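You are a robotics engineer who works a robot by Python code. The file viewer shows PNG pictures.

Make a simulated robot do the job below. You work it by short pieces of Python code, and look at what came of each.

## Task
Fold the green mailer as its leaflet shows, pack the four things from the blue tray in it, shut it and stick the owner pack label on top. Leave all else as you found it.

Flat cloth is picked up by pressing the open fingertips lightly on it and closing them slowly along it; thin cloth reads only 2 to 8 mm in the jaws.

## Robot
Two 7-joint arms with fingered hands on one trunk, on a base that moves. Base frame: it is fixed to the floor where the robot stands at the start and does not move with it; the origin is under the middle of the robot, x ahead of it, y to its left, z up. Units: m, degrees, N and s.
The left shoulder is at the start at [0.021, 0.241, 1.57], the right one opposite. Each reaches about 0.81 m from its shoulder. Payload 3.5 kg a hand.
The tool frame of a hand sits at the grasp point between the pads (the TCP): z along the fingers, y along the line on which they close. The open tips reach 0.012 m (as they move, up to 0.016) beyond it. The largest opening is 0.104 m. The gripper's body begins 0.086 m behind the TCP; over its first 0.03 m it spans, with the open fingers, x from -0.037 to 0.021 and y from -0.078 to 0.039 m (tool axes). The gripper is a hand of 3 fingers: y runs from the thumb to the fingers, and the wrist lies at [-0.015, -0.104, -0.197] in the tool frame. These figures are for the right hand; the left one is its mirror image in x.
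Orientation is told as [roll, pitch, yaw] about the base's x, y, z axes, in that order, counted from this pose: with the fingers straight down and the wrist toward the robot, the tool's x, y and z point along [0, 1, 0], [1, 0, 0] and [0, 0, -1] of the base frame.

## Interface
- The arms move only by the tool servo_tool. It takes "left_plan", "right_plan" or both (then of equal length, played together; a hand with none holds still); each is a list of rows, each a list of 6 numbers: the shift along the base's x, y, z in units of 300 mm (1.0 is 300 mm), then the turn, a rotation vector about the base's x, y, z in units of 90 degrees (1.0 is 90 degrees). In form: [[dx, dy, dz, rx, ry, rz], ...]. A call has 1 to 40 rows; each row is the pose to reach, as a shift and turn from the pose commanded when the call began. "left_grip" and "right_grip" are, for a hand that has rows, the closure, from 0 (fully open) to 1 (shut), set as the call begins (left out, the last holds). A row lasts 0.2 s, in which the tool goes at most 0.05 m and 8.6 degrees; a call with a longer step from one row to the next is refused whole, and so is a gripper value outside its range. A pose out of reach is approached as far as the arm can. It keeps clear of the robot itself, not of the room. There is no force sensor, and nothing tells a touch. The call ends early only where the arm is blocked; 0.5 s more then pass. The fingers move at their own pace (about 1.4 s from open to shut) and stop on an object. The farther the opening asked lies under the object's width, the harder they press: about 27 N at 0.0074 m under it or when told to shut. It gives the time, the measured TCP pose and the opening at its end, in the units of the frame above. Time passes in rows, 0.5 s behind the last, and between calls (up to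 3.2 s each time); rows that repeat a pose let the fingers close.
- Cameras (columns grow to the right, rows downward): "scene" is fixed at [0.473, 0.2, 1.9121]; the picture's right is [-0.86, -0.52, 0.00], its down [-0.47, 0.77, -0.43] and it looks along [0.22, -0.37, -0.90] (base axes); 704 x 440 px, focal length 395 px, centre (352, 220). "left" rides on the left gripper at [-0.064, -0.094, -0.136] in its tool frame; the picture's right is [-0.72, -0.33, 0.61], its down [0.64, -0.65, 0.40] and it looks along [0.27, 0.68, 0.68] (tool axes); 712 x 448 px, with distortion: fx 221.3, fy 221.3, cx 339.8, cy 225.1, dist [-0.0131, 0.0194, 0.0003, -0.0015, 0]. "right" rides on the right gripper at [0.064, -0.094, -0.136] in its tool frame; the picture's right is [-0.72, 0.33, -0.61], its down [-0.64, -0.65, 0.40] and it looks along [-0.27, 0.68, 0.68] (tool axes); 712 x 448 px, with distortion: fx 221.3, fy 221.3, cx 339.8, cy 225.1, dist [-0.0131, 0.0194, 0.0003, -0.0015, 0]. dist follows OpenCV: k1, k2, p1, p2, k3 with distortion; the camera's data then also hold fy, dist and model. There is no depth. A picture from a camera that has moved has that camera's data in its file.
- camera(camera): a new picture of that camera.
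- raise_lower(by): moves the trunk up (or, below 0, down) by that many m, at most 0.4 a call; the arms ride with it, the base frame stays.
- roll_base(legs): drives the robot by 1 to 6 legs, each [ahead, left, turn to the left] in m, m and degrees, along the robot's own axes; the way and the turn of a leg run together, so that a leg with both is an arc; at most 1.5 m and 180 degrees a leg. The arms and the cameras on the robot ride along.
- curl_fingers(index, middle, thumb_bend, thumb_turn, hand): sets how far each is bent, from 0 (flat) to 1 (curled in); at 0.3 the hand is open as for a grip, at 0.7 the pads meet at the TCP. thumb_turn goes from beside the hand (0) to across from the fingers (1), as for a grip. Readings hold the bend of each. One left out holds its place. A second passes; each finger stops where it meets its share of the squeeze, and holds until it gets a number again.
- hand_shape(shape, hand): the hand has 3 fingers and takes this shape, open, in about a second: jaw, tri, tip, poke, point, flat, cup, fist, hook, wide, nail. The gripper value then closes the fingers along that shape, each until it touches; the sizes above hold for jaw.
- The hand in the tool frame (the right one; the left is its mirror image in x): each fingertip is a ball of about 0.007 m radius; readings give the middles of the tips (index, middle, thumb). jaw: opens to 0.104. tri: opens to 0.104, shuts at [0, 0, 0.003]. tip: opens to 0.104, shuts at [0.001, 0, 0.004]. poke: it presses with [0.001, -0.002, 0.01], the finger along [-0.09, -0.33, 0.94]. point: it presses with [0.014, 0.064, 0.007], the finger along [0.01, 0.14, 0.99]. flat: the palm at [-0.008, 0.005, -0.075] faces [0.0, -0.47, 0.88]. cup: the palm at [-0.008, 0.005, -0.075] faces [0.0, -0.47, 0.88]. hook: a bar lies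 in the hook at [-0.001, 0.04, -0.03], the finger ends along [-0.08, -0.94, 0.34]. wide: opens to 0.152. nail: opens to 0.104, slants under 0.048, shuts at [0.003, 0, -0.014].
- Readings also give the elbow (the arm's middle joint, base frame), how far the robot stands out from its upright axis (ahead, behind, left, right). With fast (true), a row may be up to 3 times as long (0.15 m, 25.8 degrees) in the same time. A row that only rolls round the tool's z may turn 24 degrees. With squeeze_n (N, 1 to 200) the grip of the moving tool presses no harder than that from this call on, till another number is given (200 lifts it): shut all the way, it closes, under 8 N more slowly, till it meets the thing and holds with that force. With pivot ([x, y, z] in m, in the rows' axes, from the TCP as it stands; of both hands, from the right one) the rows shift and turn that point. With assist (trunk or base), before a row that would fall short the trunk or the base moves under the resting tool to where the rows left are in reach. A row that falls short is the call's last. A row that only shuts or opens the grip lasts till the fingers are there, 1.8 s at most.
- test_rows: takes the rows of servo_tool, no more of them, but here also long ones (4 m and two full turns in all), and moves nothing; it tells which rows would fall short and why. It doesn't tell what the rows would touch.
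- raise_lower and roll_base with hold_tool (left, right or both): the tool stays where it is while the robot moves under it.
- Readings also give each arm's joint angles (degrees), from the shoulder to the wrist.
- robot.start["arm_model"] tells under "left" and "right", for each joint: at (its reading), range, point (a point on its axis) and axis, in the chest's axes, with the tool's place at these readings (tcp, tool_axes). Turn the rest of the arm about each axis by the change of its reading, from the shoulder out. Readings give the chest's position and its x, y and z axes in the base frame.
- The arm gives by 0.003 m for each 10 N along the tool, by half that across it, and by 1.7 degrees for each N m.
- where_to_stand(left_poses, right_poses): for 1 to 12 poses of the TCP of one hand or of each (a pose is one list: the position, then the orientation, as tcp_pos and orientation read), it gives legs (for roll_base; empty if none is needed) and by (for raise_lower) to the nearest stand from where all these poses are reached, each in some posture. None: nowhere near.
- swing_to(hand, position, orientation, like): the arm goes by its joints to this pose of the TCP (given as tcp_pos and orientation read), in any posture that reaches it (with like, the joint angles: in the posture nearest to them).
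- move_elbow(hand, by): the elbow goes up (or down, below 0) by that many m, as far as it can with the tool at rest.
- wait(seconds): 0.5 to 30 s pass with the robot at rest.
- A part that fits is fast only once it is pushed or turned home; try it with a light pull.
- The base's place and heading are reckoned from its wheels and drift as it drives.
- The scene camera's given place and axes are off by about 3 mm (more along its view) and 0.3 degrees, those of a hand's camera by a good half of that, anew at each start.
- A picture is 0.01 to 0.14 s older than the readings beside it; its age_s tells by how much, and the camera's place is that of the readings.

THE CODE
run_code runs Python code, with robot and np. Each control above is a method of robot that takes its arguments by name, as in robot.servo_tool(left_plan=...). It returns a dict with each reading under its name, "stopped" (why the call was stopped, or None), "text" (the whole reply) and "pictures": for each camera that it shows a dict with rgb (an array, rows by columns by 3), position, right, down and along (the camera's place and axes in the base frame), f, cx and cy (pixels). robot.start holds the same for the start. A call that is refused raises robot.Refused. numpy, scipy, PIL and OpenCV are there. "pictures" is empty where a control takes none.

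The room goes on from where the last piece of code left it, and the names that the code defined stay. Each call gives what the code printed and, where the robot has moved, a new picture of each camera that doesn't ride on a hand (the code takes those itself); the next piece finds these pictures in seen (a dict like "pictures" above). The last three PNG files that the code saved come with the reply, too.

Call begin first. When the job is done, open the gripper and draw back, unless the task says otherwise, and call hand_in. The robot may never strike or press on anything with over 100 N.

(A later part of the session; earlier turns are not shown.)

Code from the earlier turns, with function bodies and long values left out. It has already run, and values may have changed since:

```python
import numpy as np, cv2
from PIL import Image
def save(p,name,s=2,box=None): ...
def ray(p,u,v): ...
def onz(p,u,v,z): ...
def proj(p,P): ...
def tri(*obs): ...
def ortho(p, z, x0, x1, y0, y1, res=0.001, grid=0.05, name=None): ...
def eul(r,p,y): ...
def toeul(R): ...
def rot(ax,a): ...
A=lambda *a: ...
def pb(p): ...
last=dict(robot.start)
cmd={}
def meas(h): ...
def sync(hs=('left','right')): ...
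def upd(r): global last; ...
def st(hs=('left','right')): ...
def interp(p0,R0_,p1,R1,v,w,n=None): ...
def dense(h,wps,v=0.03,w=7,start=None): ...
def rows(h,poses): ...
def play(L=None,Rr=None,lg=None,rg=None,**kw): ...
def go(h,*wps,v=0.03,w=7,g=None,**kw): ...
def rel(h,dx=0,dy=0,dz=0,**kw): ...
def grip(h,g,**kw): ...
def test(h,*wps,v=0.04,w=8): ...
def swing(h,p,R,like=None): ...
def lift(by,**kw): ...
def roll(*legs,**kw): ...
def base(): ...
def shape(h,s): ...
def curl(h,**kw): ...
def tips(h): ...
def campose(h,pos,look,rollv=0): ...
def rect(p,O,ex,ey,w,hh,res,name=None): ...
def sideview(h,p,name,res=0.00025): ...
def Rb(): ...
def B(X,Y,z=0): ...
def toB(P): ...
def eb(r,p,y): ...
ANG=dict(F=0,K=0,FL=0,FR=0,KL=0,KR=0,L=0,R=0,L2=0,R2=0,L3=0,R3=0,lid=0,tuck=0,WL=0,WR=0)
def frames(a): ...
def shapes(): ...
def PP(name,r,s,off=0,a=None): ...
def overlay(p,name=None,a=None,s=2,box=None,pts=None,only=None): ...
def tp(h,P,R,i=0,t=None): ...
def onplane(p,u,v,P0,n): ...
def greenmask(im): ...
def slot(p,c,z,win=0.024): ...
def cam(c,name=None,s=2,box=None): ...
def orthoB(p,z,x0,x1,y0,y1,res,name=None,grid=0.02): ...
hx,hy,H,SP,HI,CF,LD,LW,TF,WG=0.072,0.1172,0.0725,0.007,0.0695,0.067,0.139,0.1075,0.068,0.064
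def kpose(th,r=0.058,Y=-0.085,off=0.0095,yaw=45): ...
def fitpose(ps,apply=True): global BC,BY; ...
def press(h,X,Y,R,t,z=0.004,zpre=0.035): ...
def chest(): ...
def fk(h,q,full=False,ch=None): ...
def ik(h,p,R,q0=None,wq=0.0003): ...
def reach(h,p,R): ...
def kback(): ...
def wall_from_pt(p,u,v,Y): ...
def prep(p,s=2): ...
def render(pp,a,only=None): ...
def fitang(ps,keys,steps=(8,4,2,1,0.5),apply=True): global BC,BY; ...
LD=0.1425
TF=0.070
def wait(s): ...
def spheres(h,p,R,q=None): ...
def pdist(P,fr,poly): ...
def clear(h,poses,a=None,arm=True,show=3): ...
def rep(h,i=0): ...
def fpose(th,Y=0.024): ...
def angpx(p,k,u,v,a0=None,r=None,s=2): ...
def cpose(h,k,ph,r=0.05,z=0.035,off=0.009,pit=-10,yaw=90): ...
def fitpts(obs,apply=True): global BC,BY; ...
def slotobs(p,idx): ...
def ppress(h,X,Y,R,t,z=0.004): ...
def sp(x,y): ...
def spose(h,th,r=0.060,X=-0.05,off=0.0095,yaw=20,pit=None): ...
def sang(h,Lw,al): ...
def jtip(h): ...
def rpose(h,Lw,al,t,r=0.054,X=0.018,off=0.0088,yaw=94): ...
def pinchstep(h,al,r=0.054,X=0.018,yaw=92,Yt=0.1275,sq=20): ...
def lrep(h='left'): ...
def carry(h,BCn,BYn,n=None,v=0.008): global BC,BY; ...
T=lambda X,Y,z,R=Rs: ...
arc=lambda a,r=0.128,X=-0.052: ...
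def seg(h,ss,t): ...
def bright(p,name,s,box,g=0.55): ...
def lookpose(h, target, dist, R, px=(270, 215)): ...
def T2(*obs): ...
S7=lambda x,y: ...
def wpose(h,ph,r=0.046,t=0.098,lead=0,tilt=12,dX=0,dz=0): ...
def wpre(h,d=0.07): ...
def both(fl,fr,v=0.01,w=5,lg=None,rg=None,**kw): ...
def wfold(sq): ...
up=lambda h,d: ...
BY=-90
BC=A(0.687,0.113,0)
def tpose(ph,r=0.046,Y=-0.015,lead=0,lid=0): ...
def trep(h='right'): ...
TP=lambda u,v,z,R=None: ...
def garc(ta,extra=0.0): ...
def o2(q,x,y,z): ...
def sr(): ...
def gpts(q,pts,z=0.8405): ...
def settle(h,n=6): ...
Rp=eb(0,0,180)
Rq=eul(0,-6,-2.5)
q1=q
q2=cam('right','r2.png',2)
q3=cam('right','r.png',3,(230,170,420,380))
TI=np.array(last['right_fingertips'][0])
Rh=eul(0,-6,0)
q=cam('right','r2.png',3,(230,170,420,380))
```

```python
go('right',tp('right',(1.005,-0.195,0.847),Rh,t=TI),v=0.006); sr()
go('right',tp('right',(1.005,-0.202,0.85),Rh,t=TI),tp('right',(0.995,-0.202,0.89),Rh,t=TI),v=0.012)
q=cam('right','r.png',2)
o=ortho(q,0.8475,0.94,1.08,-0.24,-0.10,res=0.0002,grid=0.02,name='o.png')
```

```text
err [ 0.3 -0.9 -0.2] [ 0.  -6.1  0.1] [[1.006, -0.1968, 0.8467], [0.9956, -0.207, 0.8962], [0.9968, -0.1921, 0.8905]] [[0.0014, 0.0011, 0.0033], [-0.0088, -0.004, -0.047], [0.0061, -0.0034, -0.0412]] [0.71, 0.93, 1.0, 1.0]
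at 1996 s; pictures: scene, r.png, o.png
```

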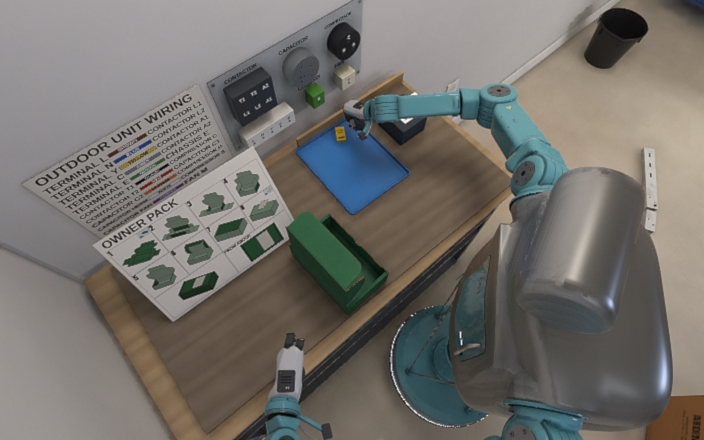

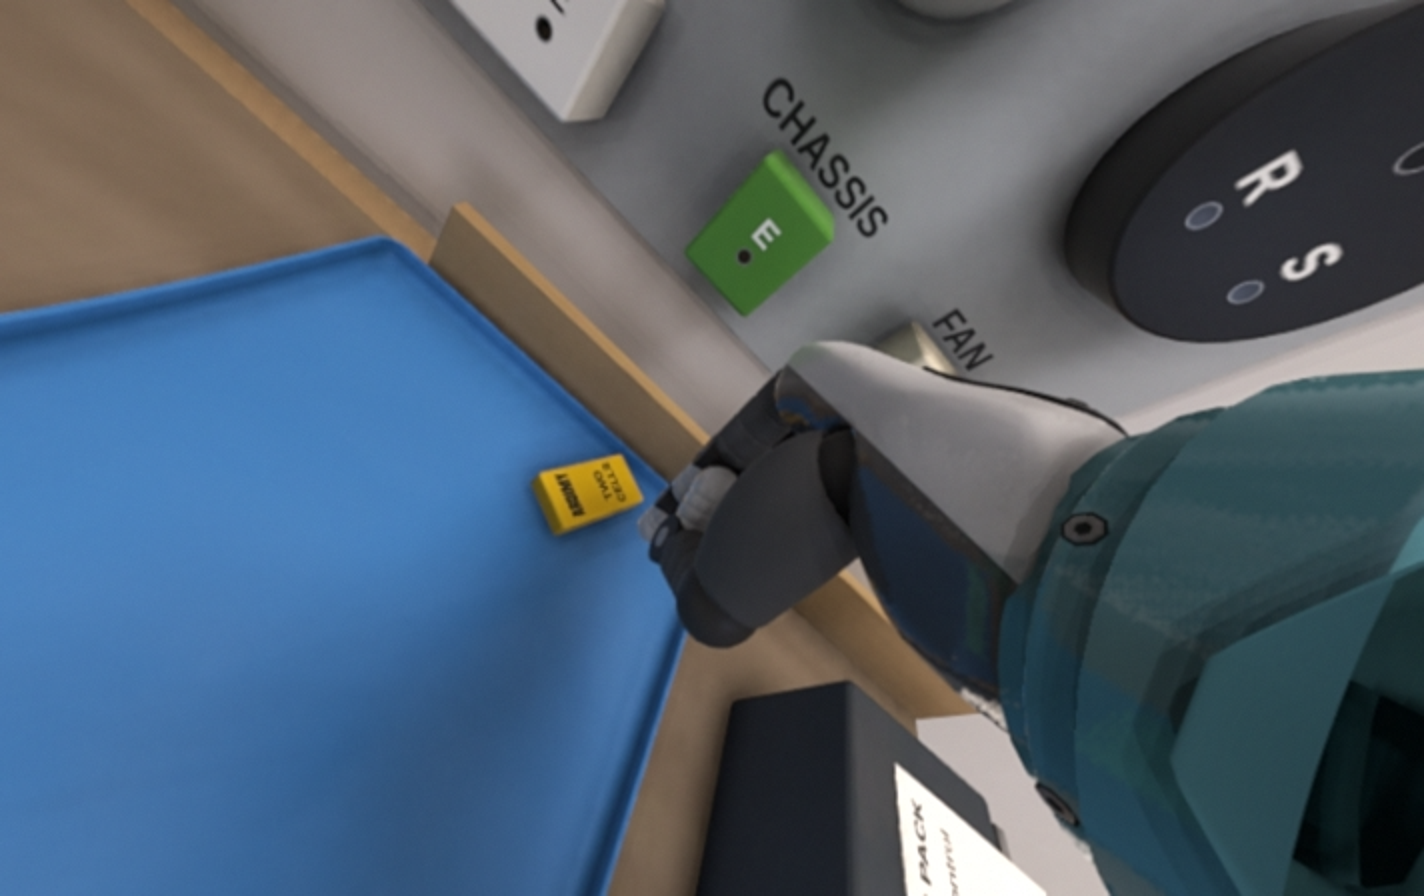

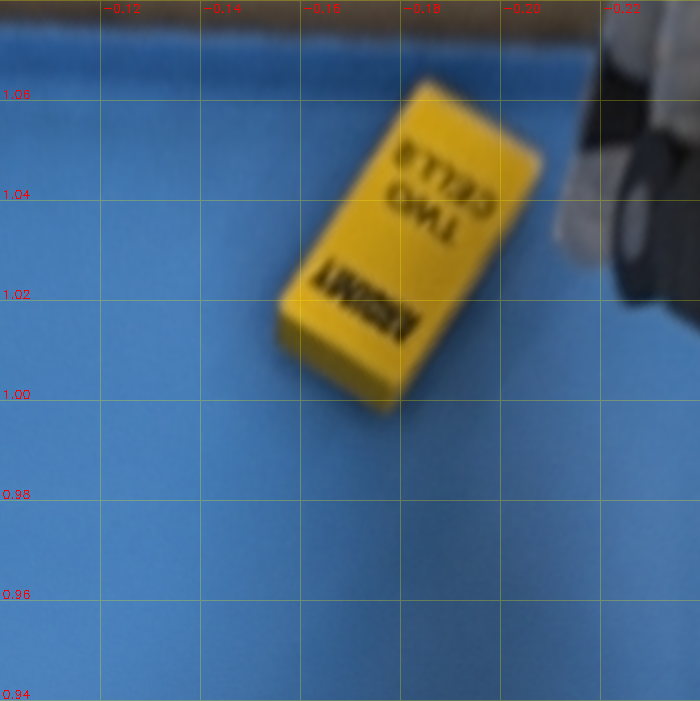

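```python
Rh=eul(0,-14,0)
print(reach('right',*tp('right',(1.063,-0.203,0.85),Rh,t=TI)))
go('right',tp('right',(1.04,-0.203,0.875),Rh,t=TI),tp('right',(1.0625,-0.203,0.868),Rh,t=TI),v=0.01); sr()
go('right',tp('right',(1.0625,-0.203,0.852),Rh,t=TI),v=0.003); sr()
go('right',tp('right',(1.056,-0.199,0.849),Rh,t=TI),tp('right',(1.048,-0.194,0.8465),Rh,t=TI),v=0.002); sr()
go('right',tp('right',(0.995,-0.162,0.8465),Rh,t=TI),v=0.006); sr()
go('right',tp('right',(1.001,-0.165,0.85),Rh,t=TI),tp('right',(0.995,-0.165,0.885),Rh,t=TI),v=0.012)
q=cam('right','r.png',2)
o=ortho(q,0.8475,0.92,1.06,-0.22,-0.08,res=0.0002,grid=0.02,name='o.png')
```

```text
0.511
err [ 1.9  1.7 -0.7] [ -0.2 -14.2   0.1] [[1.0651, -0.2022, 0.8674], [1.0478, -0.2123, 0.9149], [1.0498, -0.1974, 0.9094]] [[0.0014, 0.0011, 0.0033], [-0.0088, -0.004, -0.047], [0.0061, -0.0034, -0.0412]] [0.71, 0.93, 1.0, 1.0]
err [ 0.2 -0.2  1.1] [ -0.2 -14.3   0.1] [[1.0634, -0.2041, 0.8532], [1.0461, -0.2142, 0.9007], [1.0481, -0.1993, 0.8952]] [[0.0014, 0.0011, 0.0033], [-0.0088, -0.004, -0.047], [0.0061, -0.0034, -0.0412]] [0.71, 0.93, 1.0, 1.0]
err [ 2.  -1.6  3.1] [ -0.2 -14.5  -0. ] [[1.0495, -0.1947, 0.8508], [1.0331, -0.2065, 0.8971], [1.0352, -0.1916, 0.8916]] [[0.0032, 0.0002, 0.0019], [-0.0088, -0.004, -0.047], [0.0061, -0.0034, -0.0412]] [0.71, 0.93, 1.0, 1.0]
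err [-1.4 -0.9  1.5] [ -0.2 -14.2   0.1] [[0.9931, -0.162, 0.8492], [0.977, -0.1739, 0.8956], [0.979, -0.159, 0.8901]] [[0.0032, 0.0002, 0.0019], [-0.0088, -0.004, -0.047], [0.0061, -0.0034, -0.0412]] [0.71, 0.93, 1.0, 1.0]
at 2005 s; pictures: scene, r.png, o.png
```

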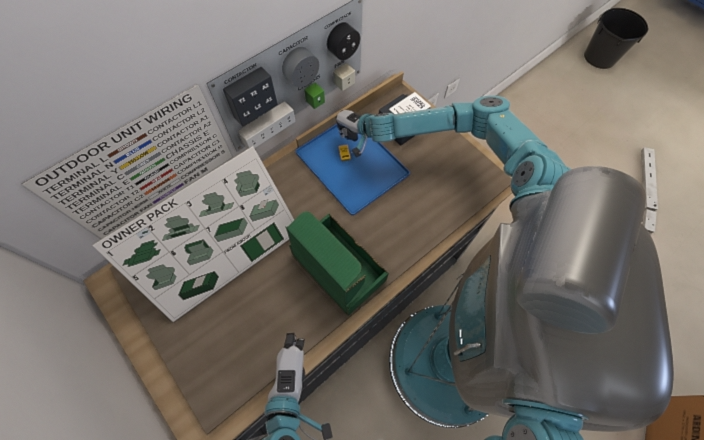

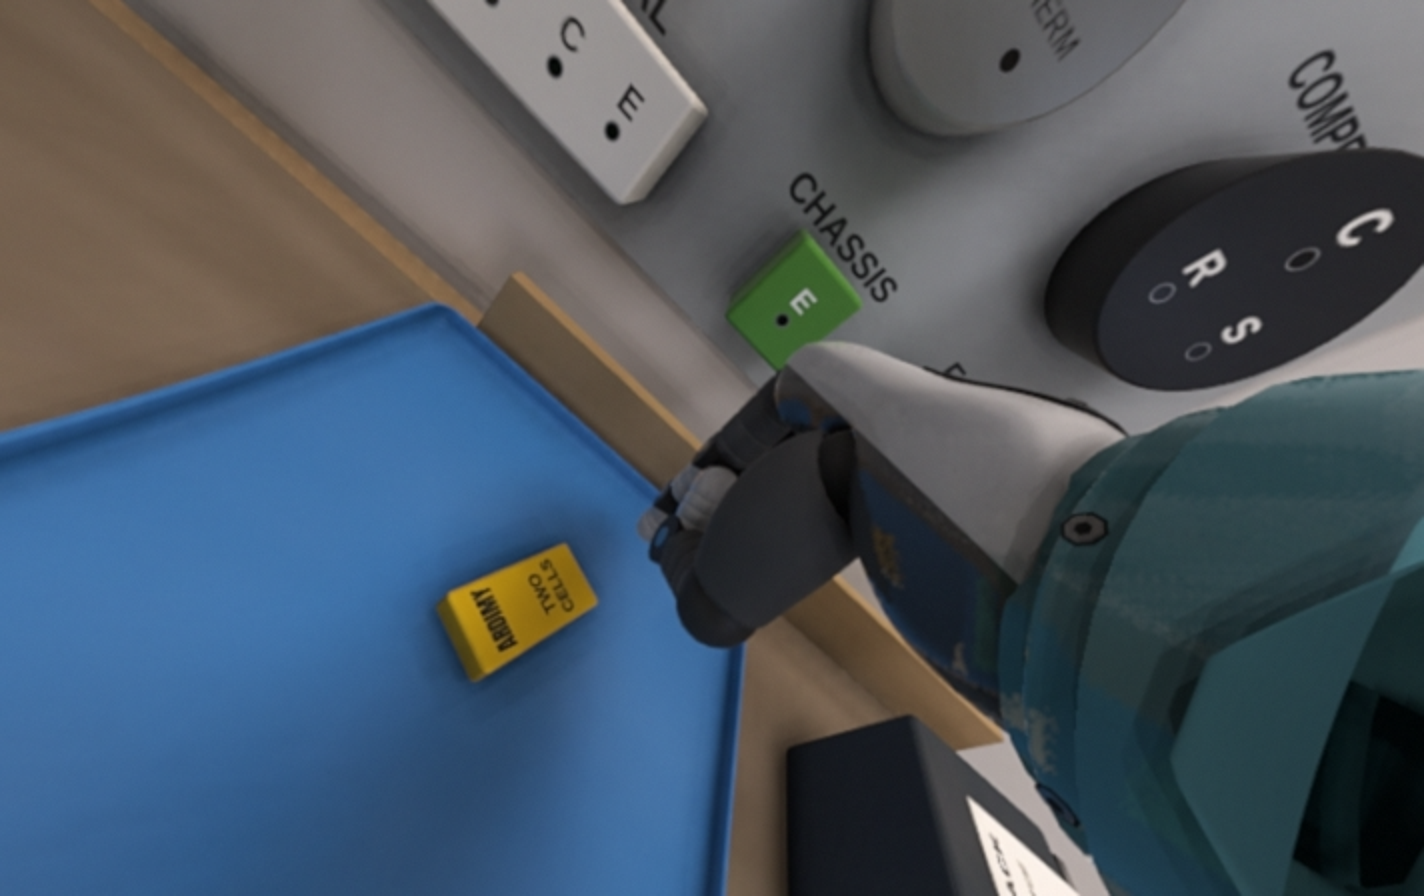

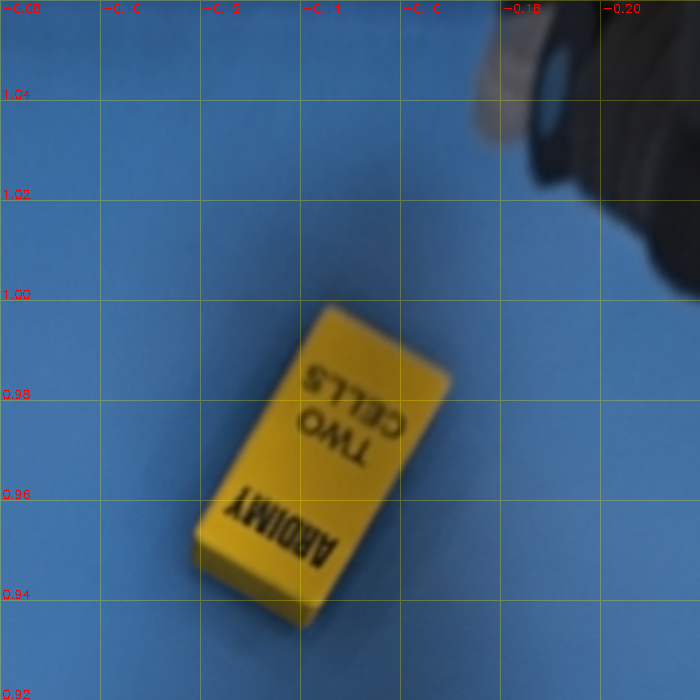

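```python
Rq=eul(0,0,-30.5); Pq=A(0.968,-0.1445,0)+Rq@A(0.002,0,0)
shape('right','jaw'); settle('right')
print(test('right',(Pq+A(0,0,0.885),Rq),Pq+A(0,0,0.848)))
go('right',(Pq+A(0,0,0.885),Rq),v=0.015,g=0.3); settle('right'); st('right')
q=cam('right','r.png',2)
o=ortho(q,0.8475,0.90,1.04,-0.22,-0.08,res=0.0002,grid=0.02,name='o.png')
```

```text
every row is in reach
right fingertips at the last pose, as now bent (base frame): [[0.919, -0.469, 0.844], [0.91, -0.484, 0.844], [0.839, -0.388, 0.847]]
right pos [ 0.9682 -0.1442  0.8845] rpy [ -0.2   0.3 -30.4] err mm [-0.8 -1.4 -0.5] deg 0.4 w 0.0735 J [42.4, 47.3, -31.0, 84.4, 18.6, -92.9, 80.1] elb [ 0.69 -0.31  1.06]
at 2010 s; pictures: scene, r.png, o.png
```

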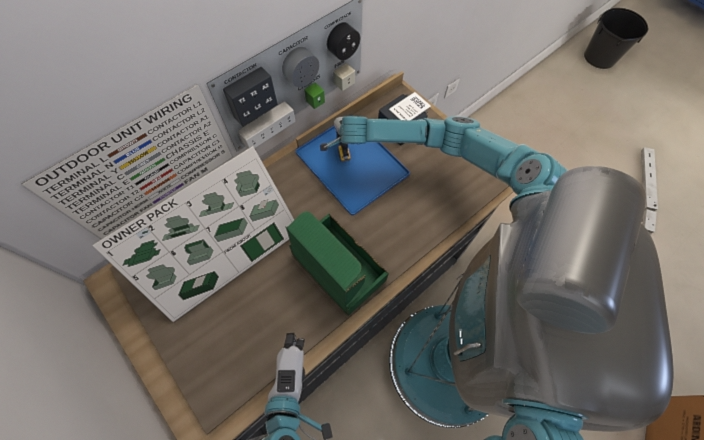

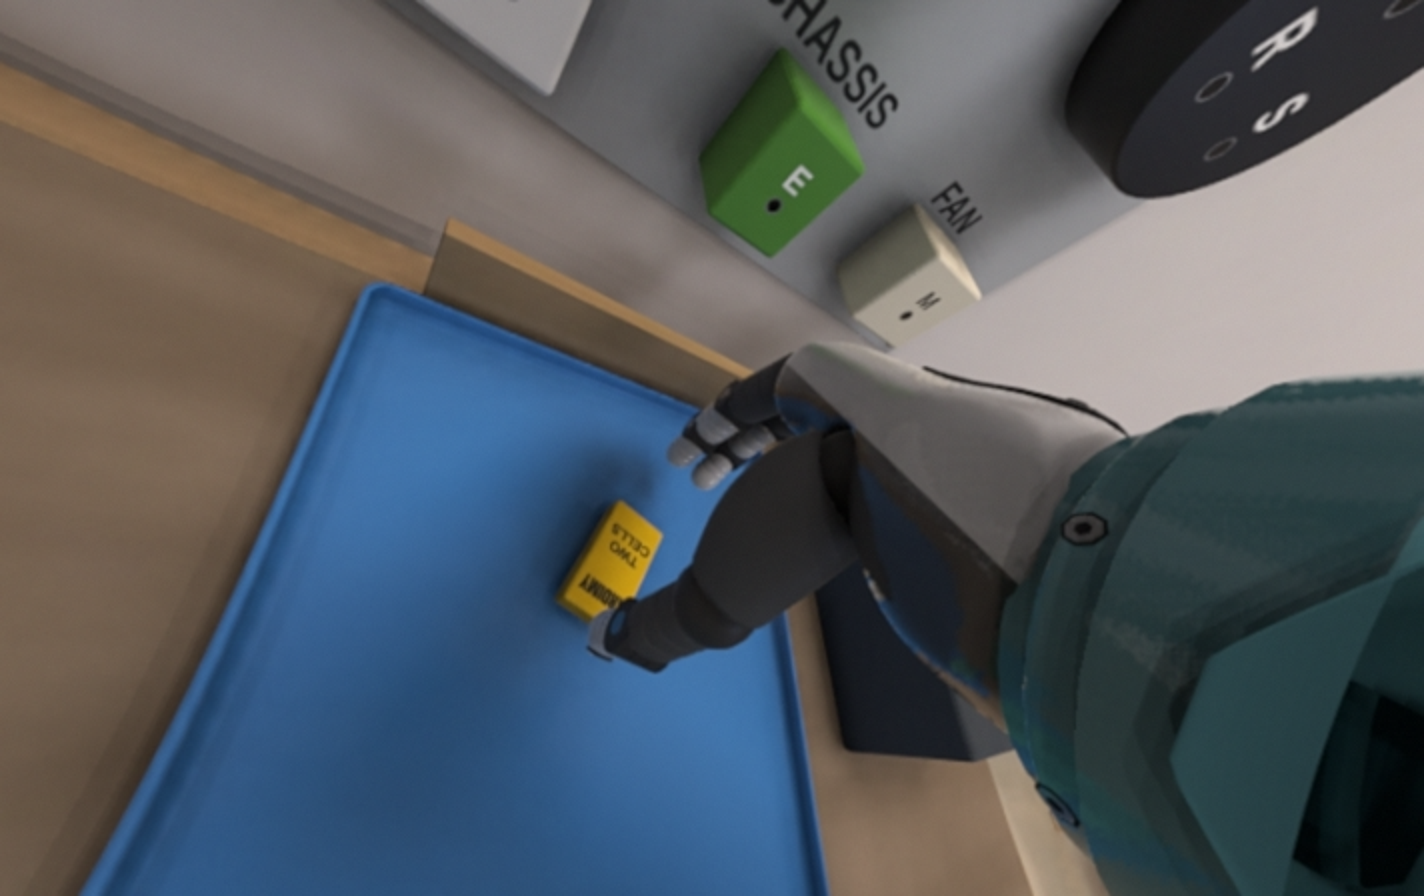

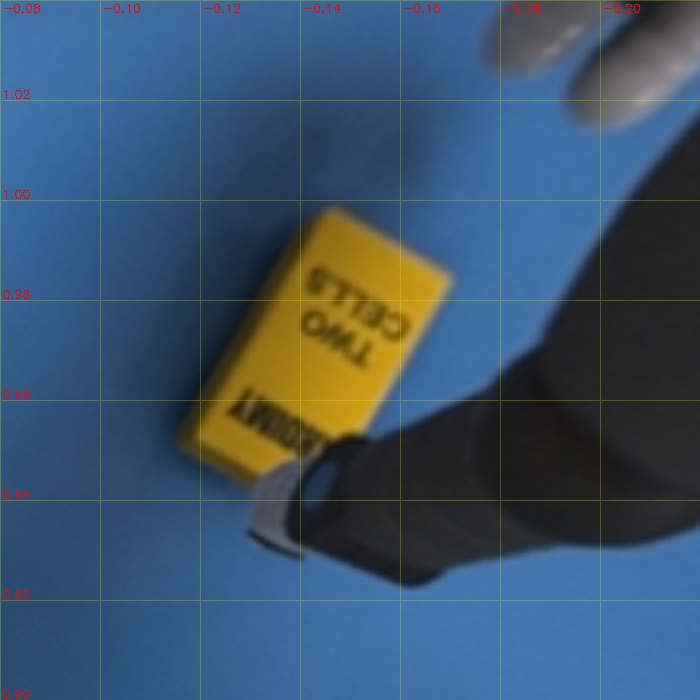

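```python
go('right',Pq+A(0,0,0.862),v=0.01); go('right',Pq+A(0,0,0.848),v=0.004); sr()
grip('right',1.0,squeeze_n=10); settle('right'); sr(); print(last['right_grip_width'])
go('right',cmd['right'][0]+A(0,0,0.02),v=0.005); print(last['right_grip_width'])
Y0=-0.071
wp=[(B(0.13,Y0,0.105),Rp),(B(0.03,Y0,0.10),Rp),(B(0.008,Y0,0.085),Rp),(B(0.004,Y0,0.05),Rp),(B(0.004,Y0,0.016),Rp)]
for w_ in wp: clear('right',[w_])
print(test('right',(A(0.93,-0.14,0.92),eul(0,0,0)),(A(0.78,-0.07,0.935),eul(0,0,60)),*wp))
```

```text
err [-0.1  0.9  1.1] [ -0.1   0.  -30.4] [[1.0094, -0.1596, 0.8456], [1.0003, -0.1731, 0.8444], [0.9307, -0.12, 0.8458]] [[0.0052, 0.0438, 0.0035], [-0.0111, 0.0428, 0.0047], [-0.0005, -0.0441, 0.0033]] [0.41, 0.42, 0.42, 0.99]
err [0.  0.7 0.6] [ -0.1   0.  -30.4] [[0.9992, -0.1526, 0.8446], [0.9915, -0.1682, 0.8459], [0.9405, -0.1252, 0.8459]] [[0.0062, 0.0313, 0.004], [-0.0111, 0.0326, 0.0027], [0.0001, -0.0331, 0.0027]] [0.51, 0.51, 0.51, 1.0]
0.05
0.0499
right reach 0.236 [(('knuck', 'tuck'), 0.101, 0), (('knuck', 'WR'), 0.103, 0), (('knuck', 'F'), 0.104, 0)] [ 34.  65. -44. 144.  57. -63.  14.]
right reach 0.298 [(('knuck', 'WR'), 0.018, 0), (('knuck', 'tuck'), 0.026, 0), (('palm2', 'tuck'), 0.028, 0)] [ 46.  42. -53. 130.  50. -75.  16.]
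right reach 0.318 [(('knuck', 'WR'), 0.012, 0), (('palm2', 'WR'), 0.019, 0), (('palm2', 'tuck'), 0.025, 0)] [ 47.  38. -56. 125.  48. -73.  16.]
right reach 0.334 [(('knuck', 'WR'), 0.012, 0), (('palm2', 'WR'), 0.017, 0), (('palm', 'WR'), 0.036, 0)] [ 45.  38. -60. 122.  44. -68.  15.]
right reach 0.35 [(('knuck', 'WR'), 0.014, 0), (('palm2', 'WR'), 0.022, 0), (('knuck', 'R3'), 0.029, 0)] [ 43.  38. -63. 118.  41. -62.  14.]
every row is in reach
right fingertips at the last pose, as now bent (base frame): [[0.619, -0.047, 0.843], [0.635, -0.051, 0.844], [0.606, -0.111, 0.844]]
at 2016 s; pictures: scene
```

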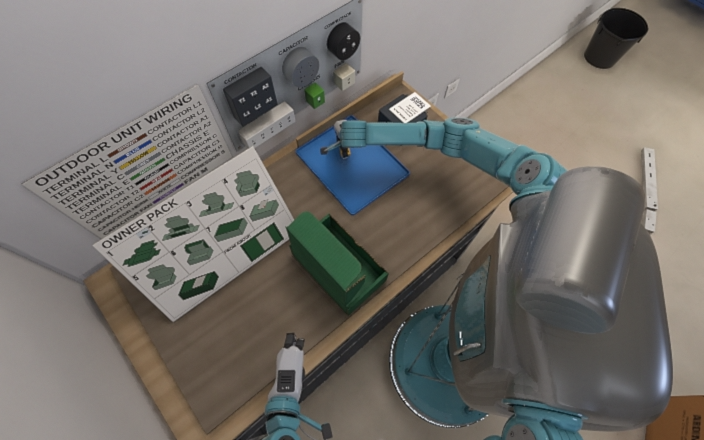

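```python
go('right',(A(0.93,-0.14,0.92),eul(0,0,0)),(A(0.78,-0.07,0.935),eul(0,0,60)),(B(0.12,0.0,0.105),Rp),B(0.03,-0.05,0.10),v=0.028)
go('right',B(0.01,-0.068,0.085),B(0.005,-0.070,0.06),v=0.012); st('right')
q=cam('right'); overlay(q,'r.png',s=2,pts=[B(0.004+a,-0.071+b,0.003) for a in(-0.027,0.027) for b in (-0.014,0.014)])
```

```text
right pos [0.6121 0.1105 0.8904] rpy [ 0.2 -0.1 91.6] err mm [ 1.1 -1.2 -0.6] deg 0.3 w 0.0493 J [40.8, 35.6, -52.6, 122.6, 44.6, -72.6, 10.7] elb [ 0.67 -0.26  1.01]
at 2022 s; pictures: scene, r.png
```

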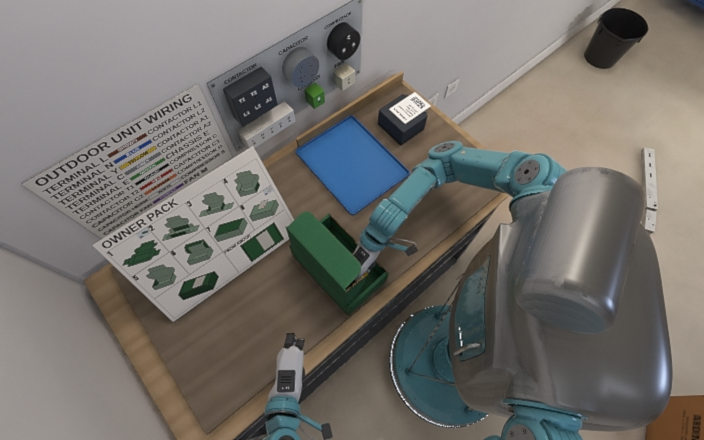

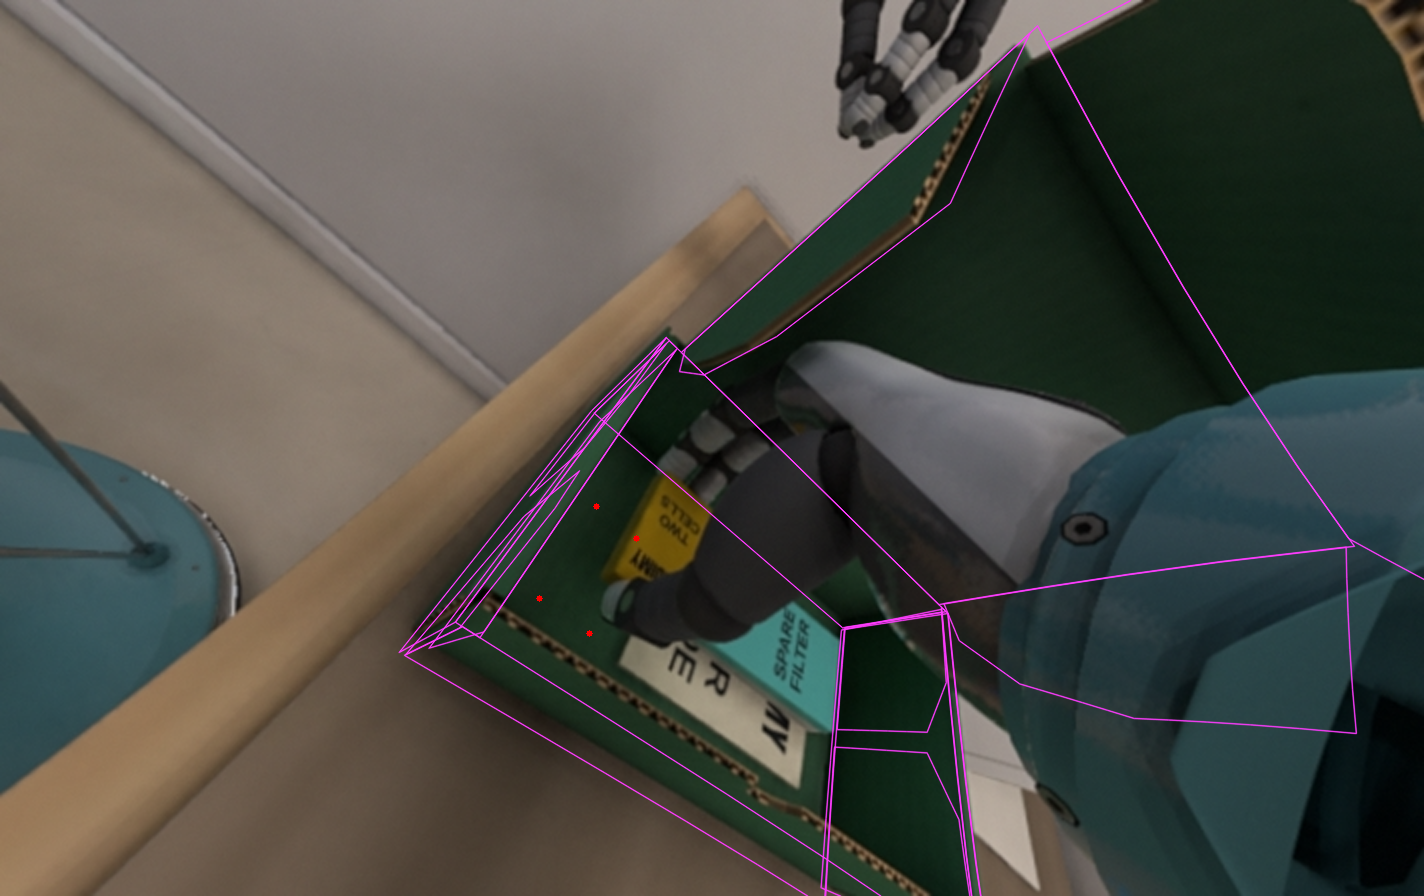

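```python
go('right',B(0.003,-0.075,0.04),B(0.002,-0.0755,0.0165),v=0.006); sr()
grip('right',0.38); settle('right'); sr()
go('right',B(0.003,-0.075,0.04),v=0.006)
go('right',B(0.006,-0.070,0.07),B(0.025,-0.055,0.10),B(0.06,-0.02,0.11),v=0.02); st('right')
q=cam('right','r.png',2); qA=q
go('right',B(0.12,0.0,0.11),v=0.03); qB=cam('right','r2.png',2)
```

```text
err [ 0.9 -0.1 -0.8] [ 0.2 -0.1 91.6] [[0.5992, 0.1457, 0.8428], [0.617, 0.1467, 0.843], [0.6071, 0.0814, 0.8439]] [[0.0062, 0.0313, 0.004], [-0.0116, 0.0319, 0.0037], [0.0001, -0.0331, 0.0027]] [0.51, 0.51, 0.51, 1.0]
err [ 1.1 -0.  -0.5] [ 0.2 -0.1 91.6] [[0.5996, 0.1526, 0.8437], [0.6164, 0.1536, 0.8437], [0.6082, 0.0736, 0.8447]] [[0.0058, 0.0382, 0.0034], [-0.011, 0.0387, 0.0033], [-0.0006, -0.041, 0.0022]] [0.45, 0.45, 0.46, 0.99]
right pos [0.663  0.0572 0.9404] rpy [ 0.2 -0.1 91.6] err mm [ 0.7 -0.7 -0.6] deg 0.3 w 0.0632 J [42.5, 48.4, -42.7, 126.9, 60.5, -72.7, 4.9] elb [ 0.68 -0.31  1.06]
at 2030 s; pictures: scene, r.png, r2.png
```

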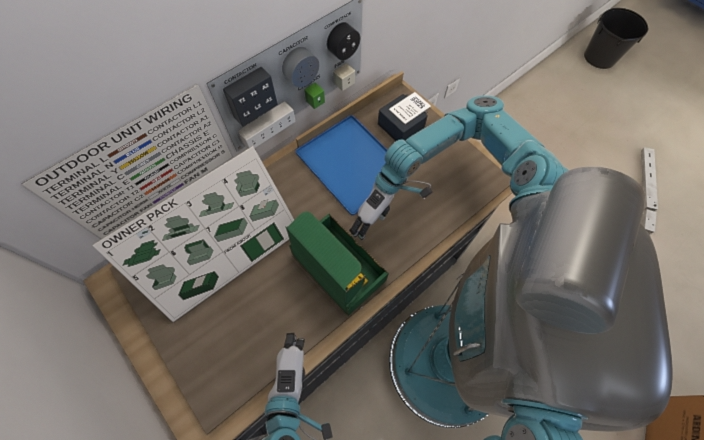

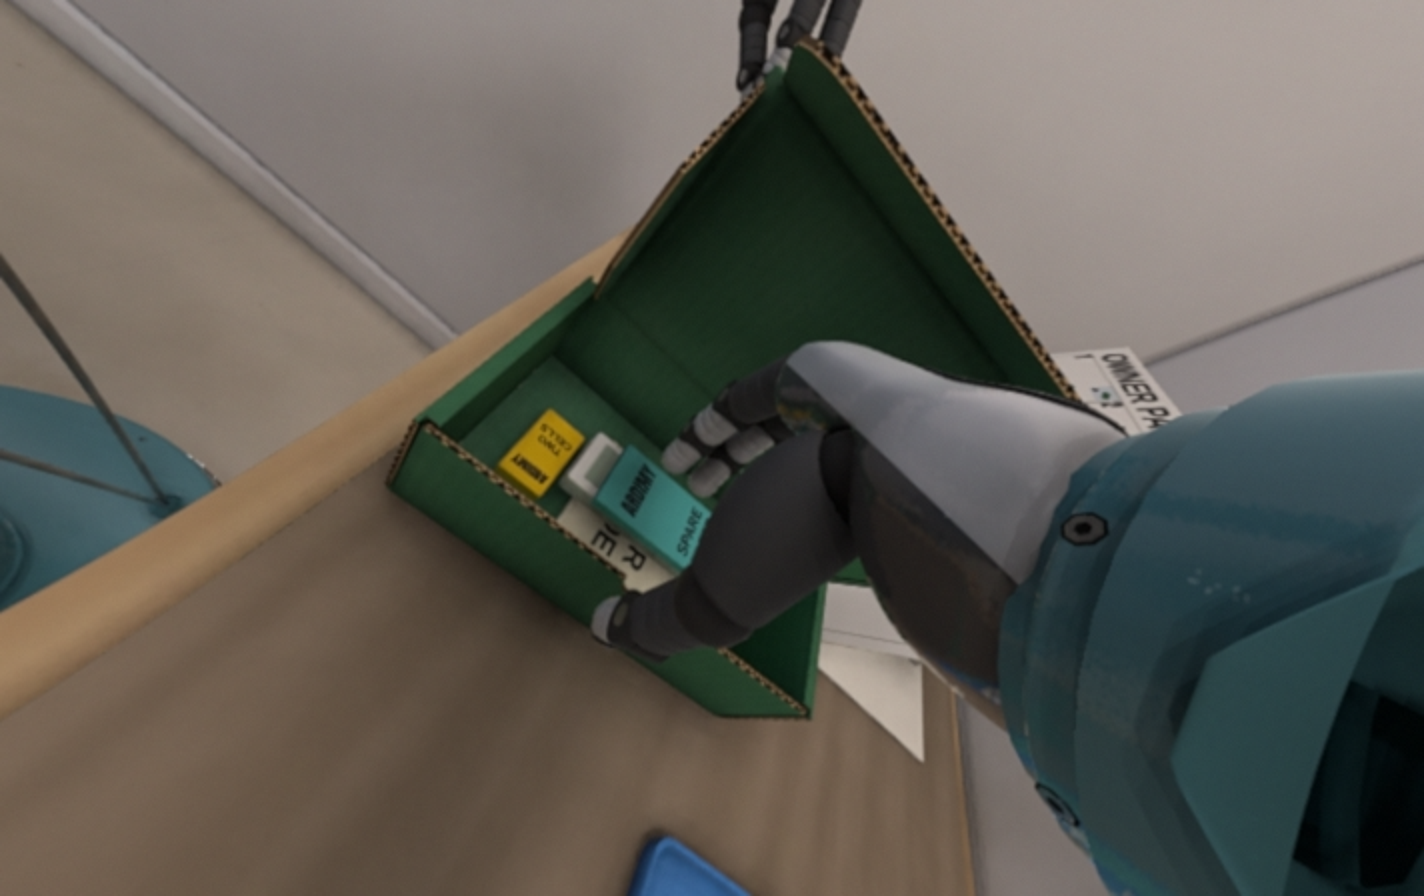

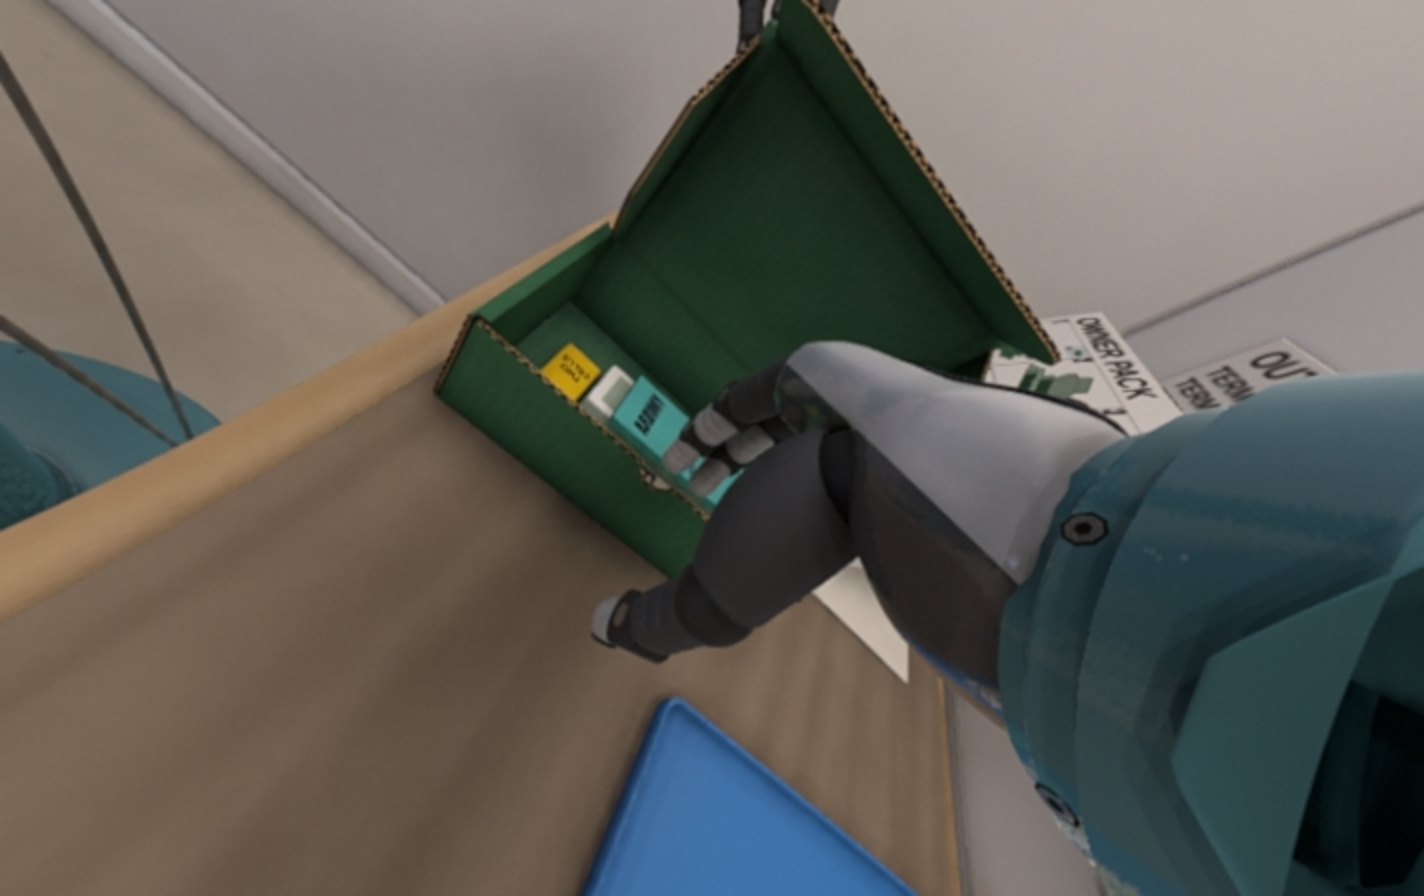

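```python
go('right',(A(0.68,-0.10,0.96),eul(0,0,70)),v=0.03)
p=cam('scene'); p0=dict(p); p0['rgb']=robot.start['pictures']['scene']['rgb']
a=ortho(p0,0.843,0.72,1.12,-0.50,0.05,res=0.0008); b=ortho(p,0.843,0.72,1.12,-0.50,0.05,res=0.0008)
Image.fromarray(np.hstack([a,b])).save('m.png')
```

```text
['right hand out of reach, approached as far as the arm can: row 4 (row 4: joint 4 at its end (1 is at the shoulder); short by 0.015 m and 3.0 degrees)']
at 2032 s; pictures: scene, m.png
```

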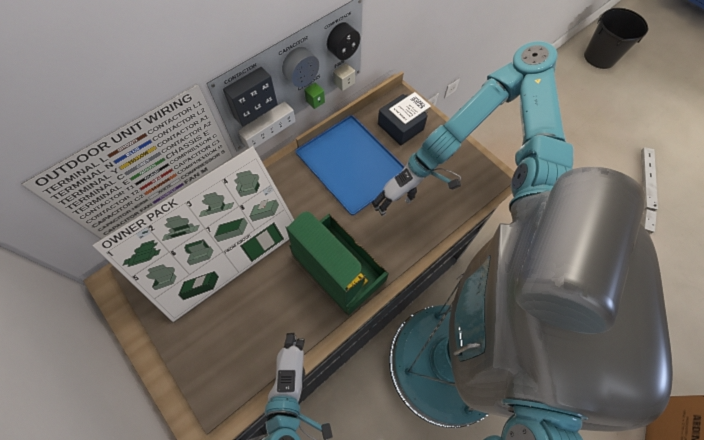

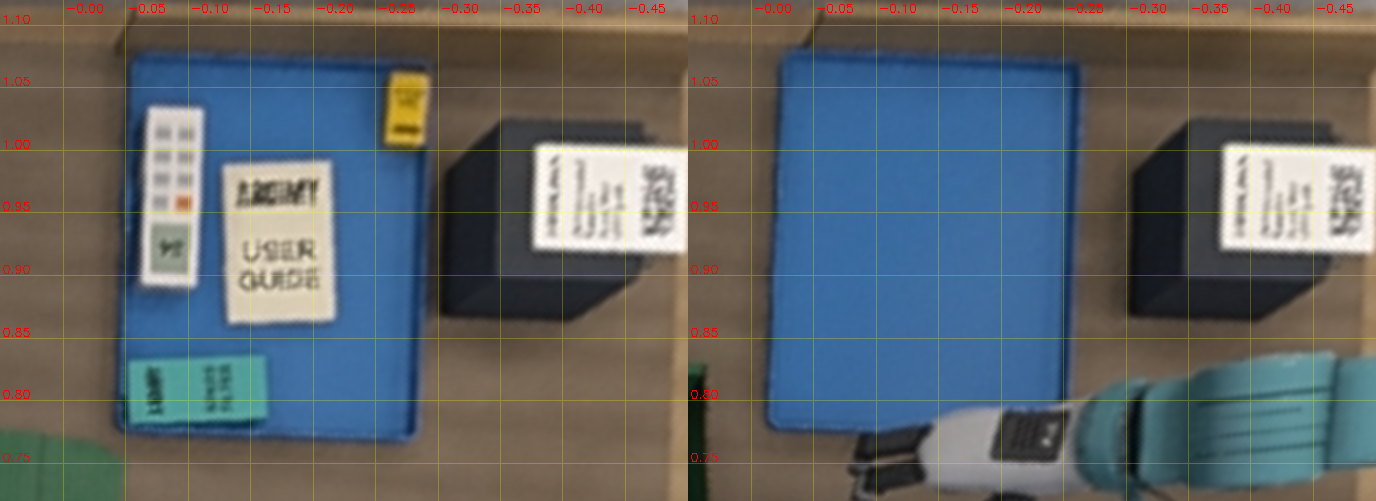

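```python
st('right')
Rh=eul(0,0,50)
print(test('right',(A(0.80,-0.07,0.94),Rh),(A(0.925,0.0,0.90),Rh),A(0.925,0.0,0.845)))
go('right',(A(0.80,-0.07,0.94),Rh),(A(0.925,-0.002,0.90),Rh),v=0.025,squeeze_n=40)
shape('right','poke'); settle('right',8); TI=np.array(last['right_fingertips'][0]); st('right')
go('right',tp('right',(0.927,-0.002,0.855),Rh,t=TI),v=0.012); go('right',tp('right',(0.927,-0.002,0.842),Rh,t=TI),v=0.004); sr()
go('right',tp('right',(0.926,-0.025,0.842),Rh,t=TI),v=0.004); sr()
p=cam('scene'); b=ortho(p,0.843,0.72,1.12,-0.50,0.05,res=0.0008); Image.fromarray(np.hstack([a,b])).save('m.png')
```

```text
right pos [ 0.6814 -0.0866  0.9573] rpy [-0.1  0.1 73.1] err mm [0. 0. 0.] deg 0.0 w 0.0632 J [17.6, 94.0, -29.6, 144.1, 60.3, -41.7, 27.5] elb [ 0.64 -0.46  1.23]
every row is in reach
right fingertips at the last pose, as now bent (base frame): [[0.911, -0.256, 0.841], [0.921, -0.27, 0.841], [0.848, -0.303, 0.842]]
right pos [ 0.9264 -0.0016  0.8996] rpy [ 0.3  0.1 50.4] err mm [ 1.4  0.4 -0.4] deg 0.5 w 0.0 J [47.8, 48.8, -36.9, 84.5, 55.3, -61.1, 6.6] elb [ 0.7  -0.31  1.07]
err [ 0.6  1.4 -1.4] [ 0.3  0.1 50.4] [[0.9276, -0.0006, 0.8406], [0.933, -0.011, 0.8909], [0.9226, -0.0015, 0.8847]] [[0.0019, 0.0003, 0.003], [-0.0086, -0.0044, -0.0473], [0.0054, -0.0036, -0.0411]] [0.71, 0.93, 1.0, 1.0]
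err [0.1 1.1 0.9] [ 0.3  0.1 50.4] [[0.9269, -0.0235, 0.8426], [0.9314, -0.0343, 0.8932], [0.9211, -0.0247, 0.887]] [[0.0015, 0.0011, 0.0033], [-0.0086, -0.0044, -0.0473], [0.0054, -0.0036, -0.0411]] [0.71, 0.93, 1.0, 1.0]
at 2042 s; pictures: scene, m.png
```

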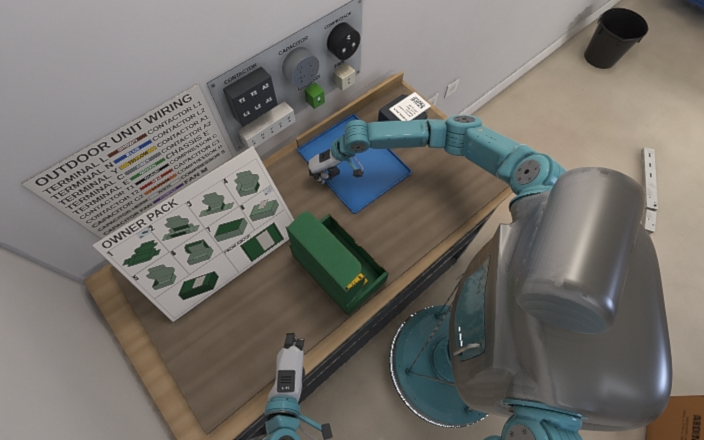

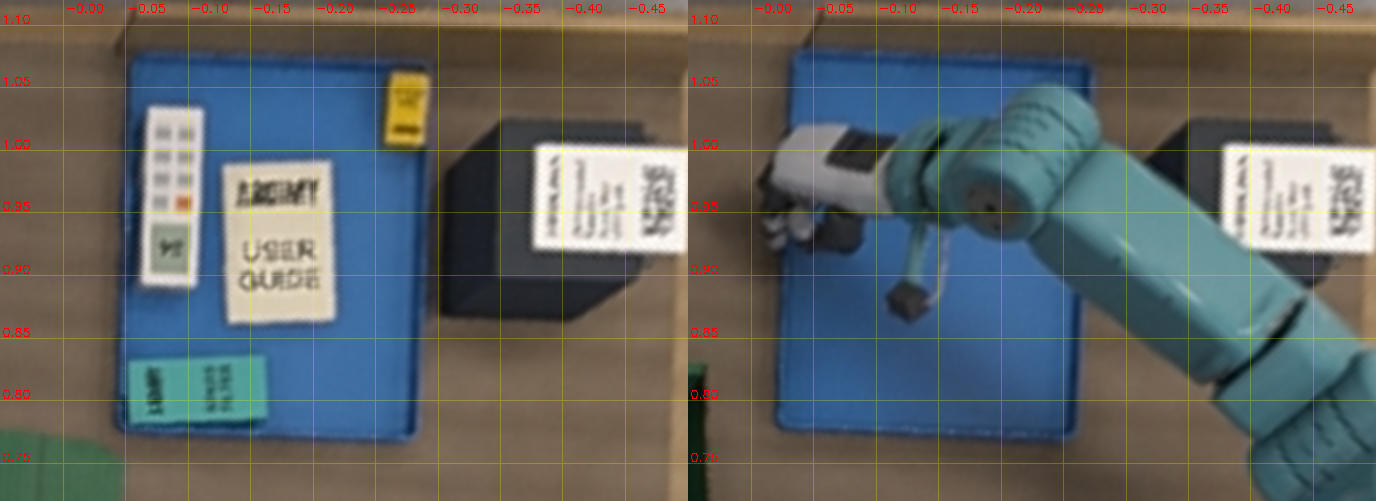

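```python
go('right',tp('right',(0.924,-0.0445,0.842),Rh,t=TI),v=0.004); sr()
go('right',tp('right',(0.924,-0.037,0.845),Rh,t=TI),tp('right',(0.92,-0.037,0.90),Rh,t=TI),v=0.012)
go('right',(A(0.74,-0.04,0.96),eul(0,0,70)),v=0.03); shape('right','jaw')
p=cam('scene'); b=ortho(p,0.843,0.72,1.12,-0.50,0.05,res=0.0008); Image.fromarray(np.hstack([a,b])).save('m.png')
print(ANG, PP if not callable(PP) else '', BC, BY)
```

```text
err [ 2.3  0.9 -0.4] [ 0.3  0.1 50.4] [[0.9248, -0.0454, 0.8425], [0.9317, -0.0541, 0.8919], [0.9206, -0.0449, 0.8854]] [[0.002, -0.002, 0.0021], [-0.0086, -0.0044, -0.0473], [0.0057, -0.0044, -0.0408]] [0.71, 0.93, 1.0, 1.0]
{'F': 90, 'K': 90, 'FL': 91, 'FR': 93, 'KL': 90, 'KR': 90, 'L': 90, 'R': 90, 'L2': 90, 'R2': 90, 'L3': 90, 'R3': 90, 'lid': 0, 'tuck': 76, 'WL': 94, 'WR': 94}  [0.68088068 0.11835374 0.        ] -88.66211611699087
at 2048 s; pictures: scene, m.png
```

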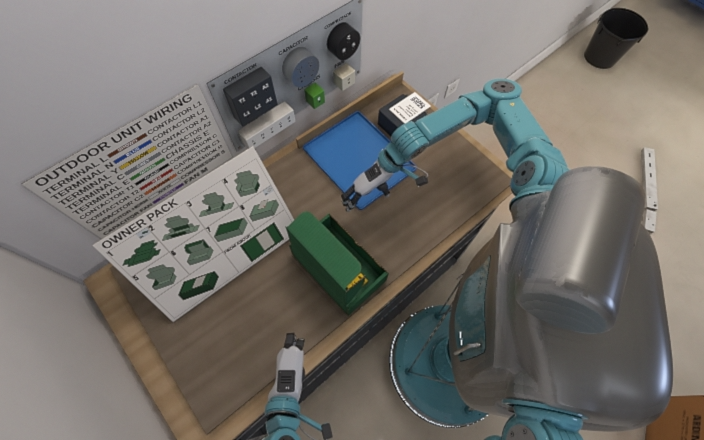

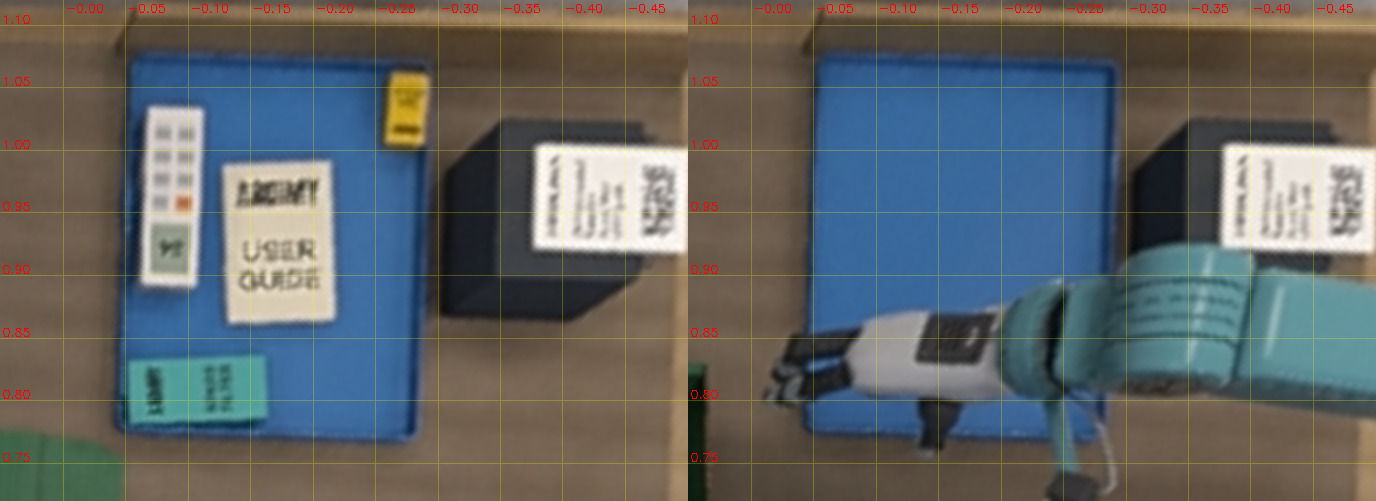

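```python
print(hx,hy,H,LD,LW,TF,WG,SP)
def campos(q): return toB(np.array(q['position'])).round(4)
go('right',(B(0.10,0.005,0.115),Rp),B(0.065,-0.043,0.11),v=0.025,g=1.0); settle('right')
qC=cam('right'); print(campos(qC)); Image.fromarray(cv2.resize(bright(qC['rgb']) if False else qC['rgb'],None,fx=2,fy=2,interpolation=cv2.INTER_CUBIC)).save('c.png')
go('right',B(0.10,0.05,0.12),B(0.09,0.171,0.115),v=0.025)
qD=cam('right','d.png',2); print(campos(qD)); st('right')
```

```text
0.072 0.1172 0.0725 0.1425 0.1075 0.07 0.064 0.007
[ 0.1589 -0.1054  0.245 ]
[0.1852 0.1079 0.251 ]
right pos [0.8531 0.0315 0.9468] rpy [ 0.2  0.  91.7] err mm [-0.8 -0.9  0.8] deg 0.4 w 0.0037 J [54.4, 47.7, -38.2, 85.8, 80.9, -72.7, -33.1] elb [ 0.71 -0.29  1.09]
at 2056 s; pictures: scene, c.png, d.png
```

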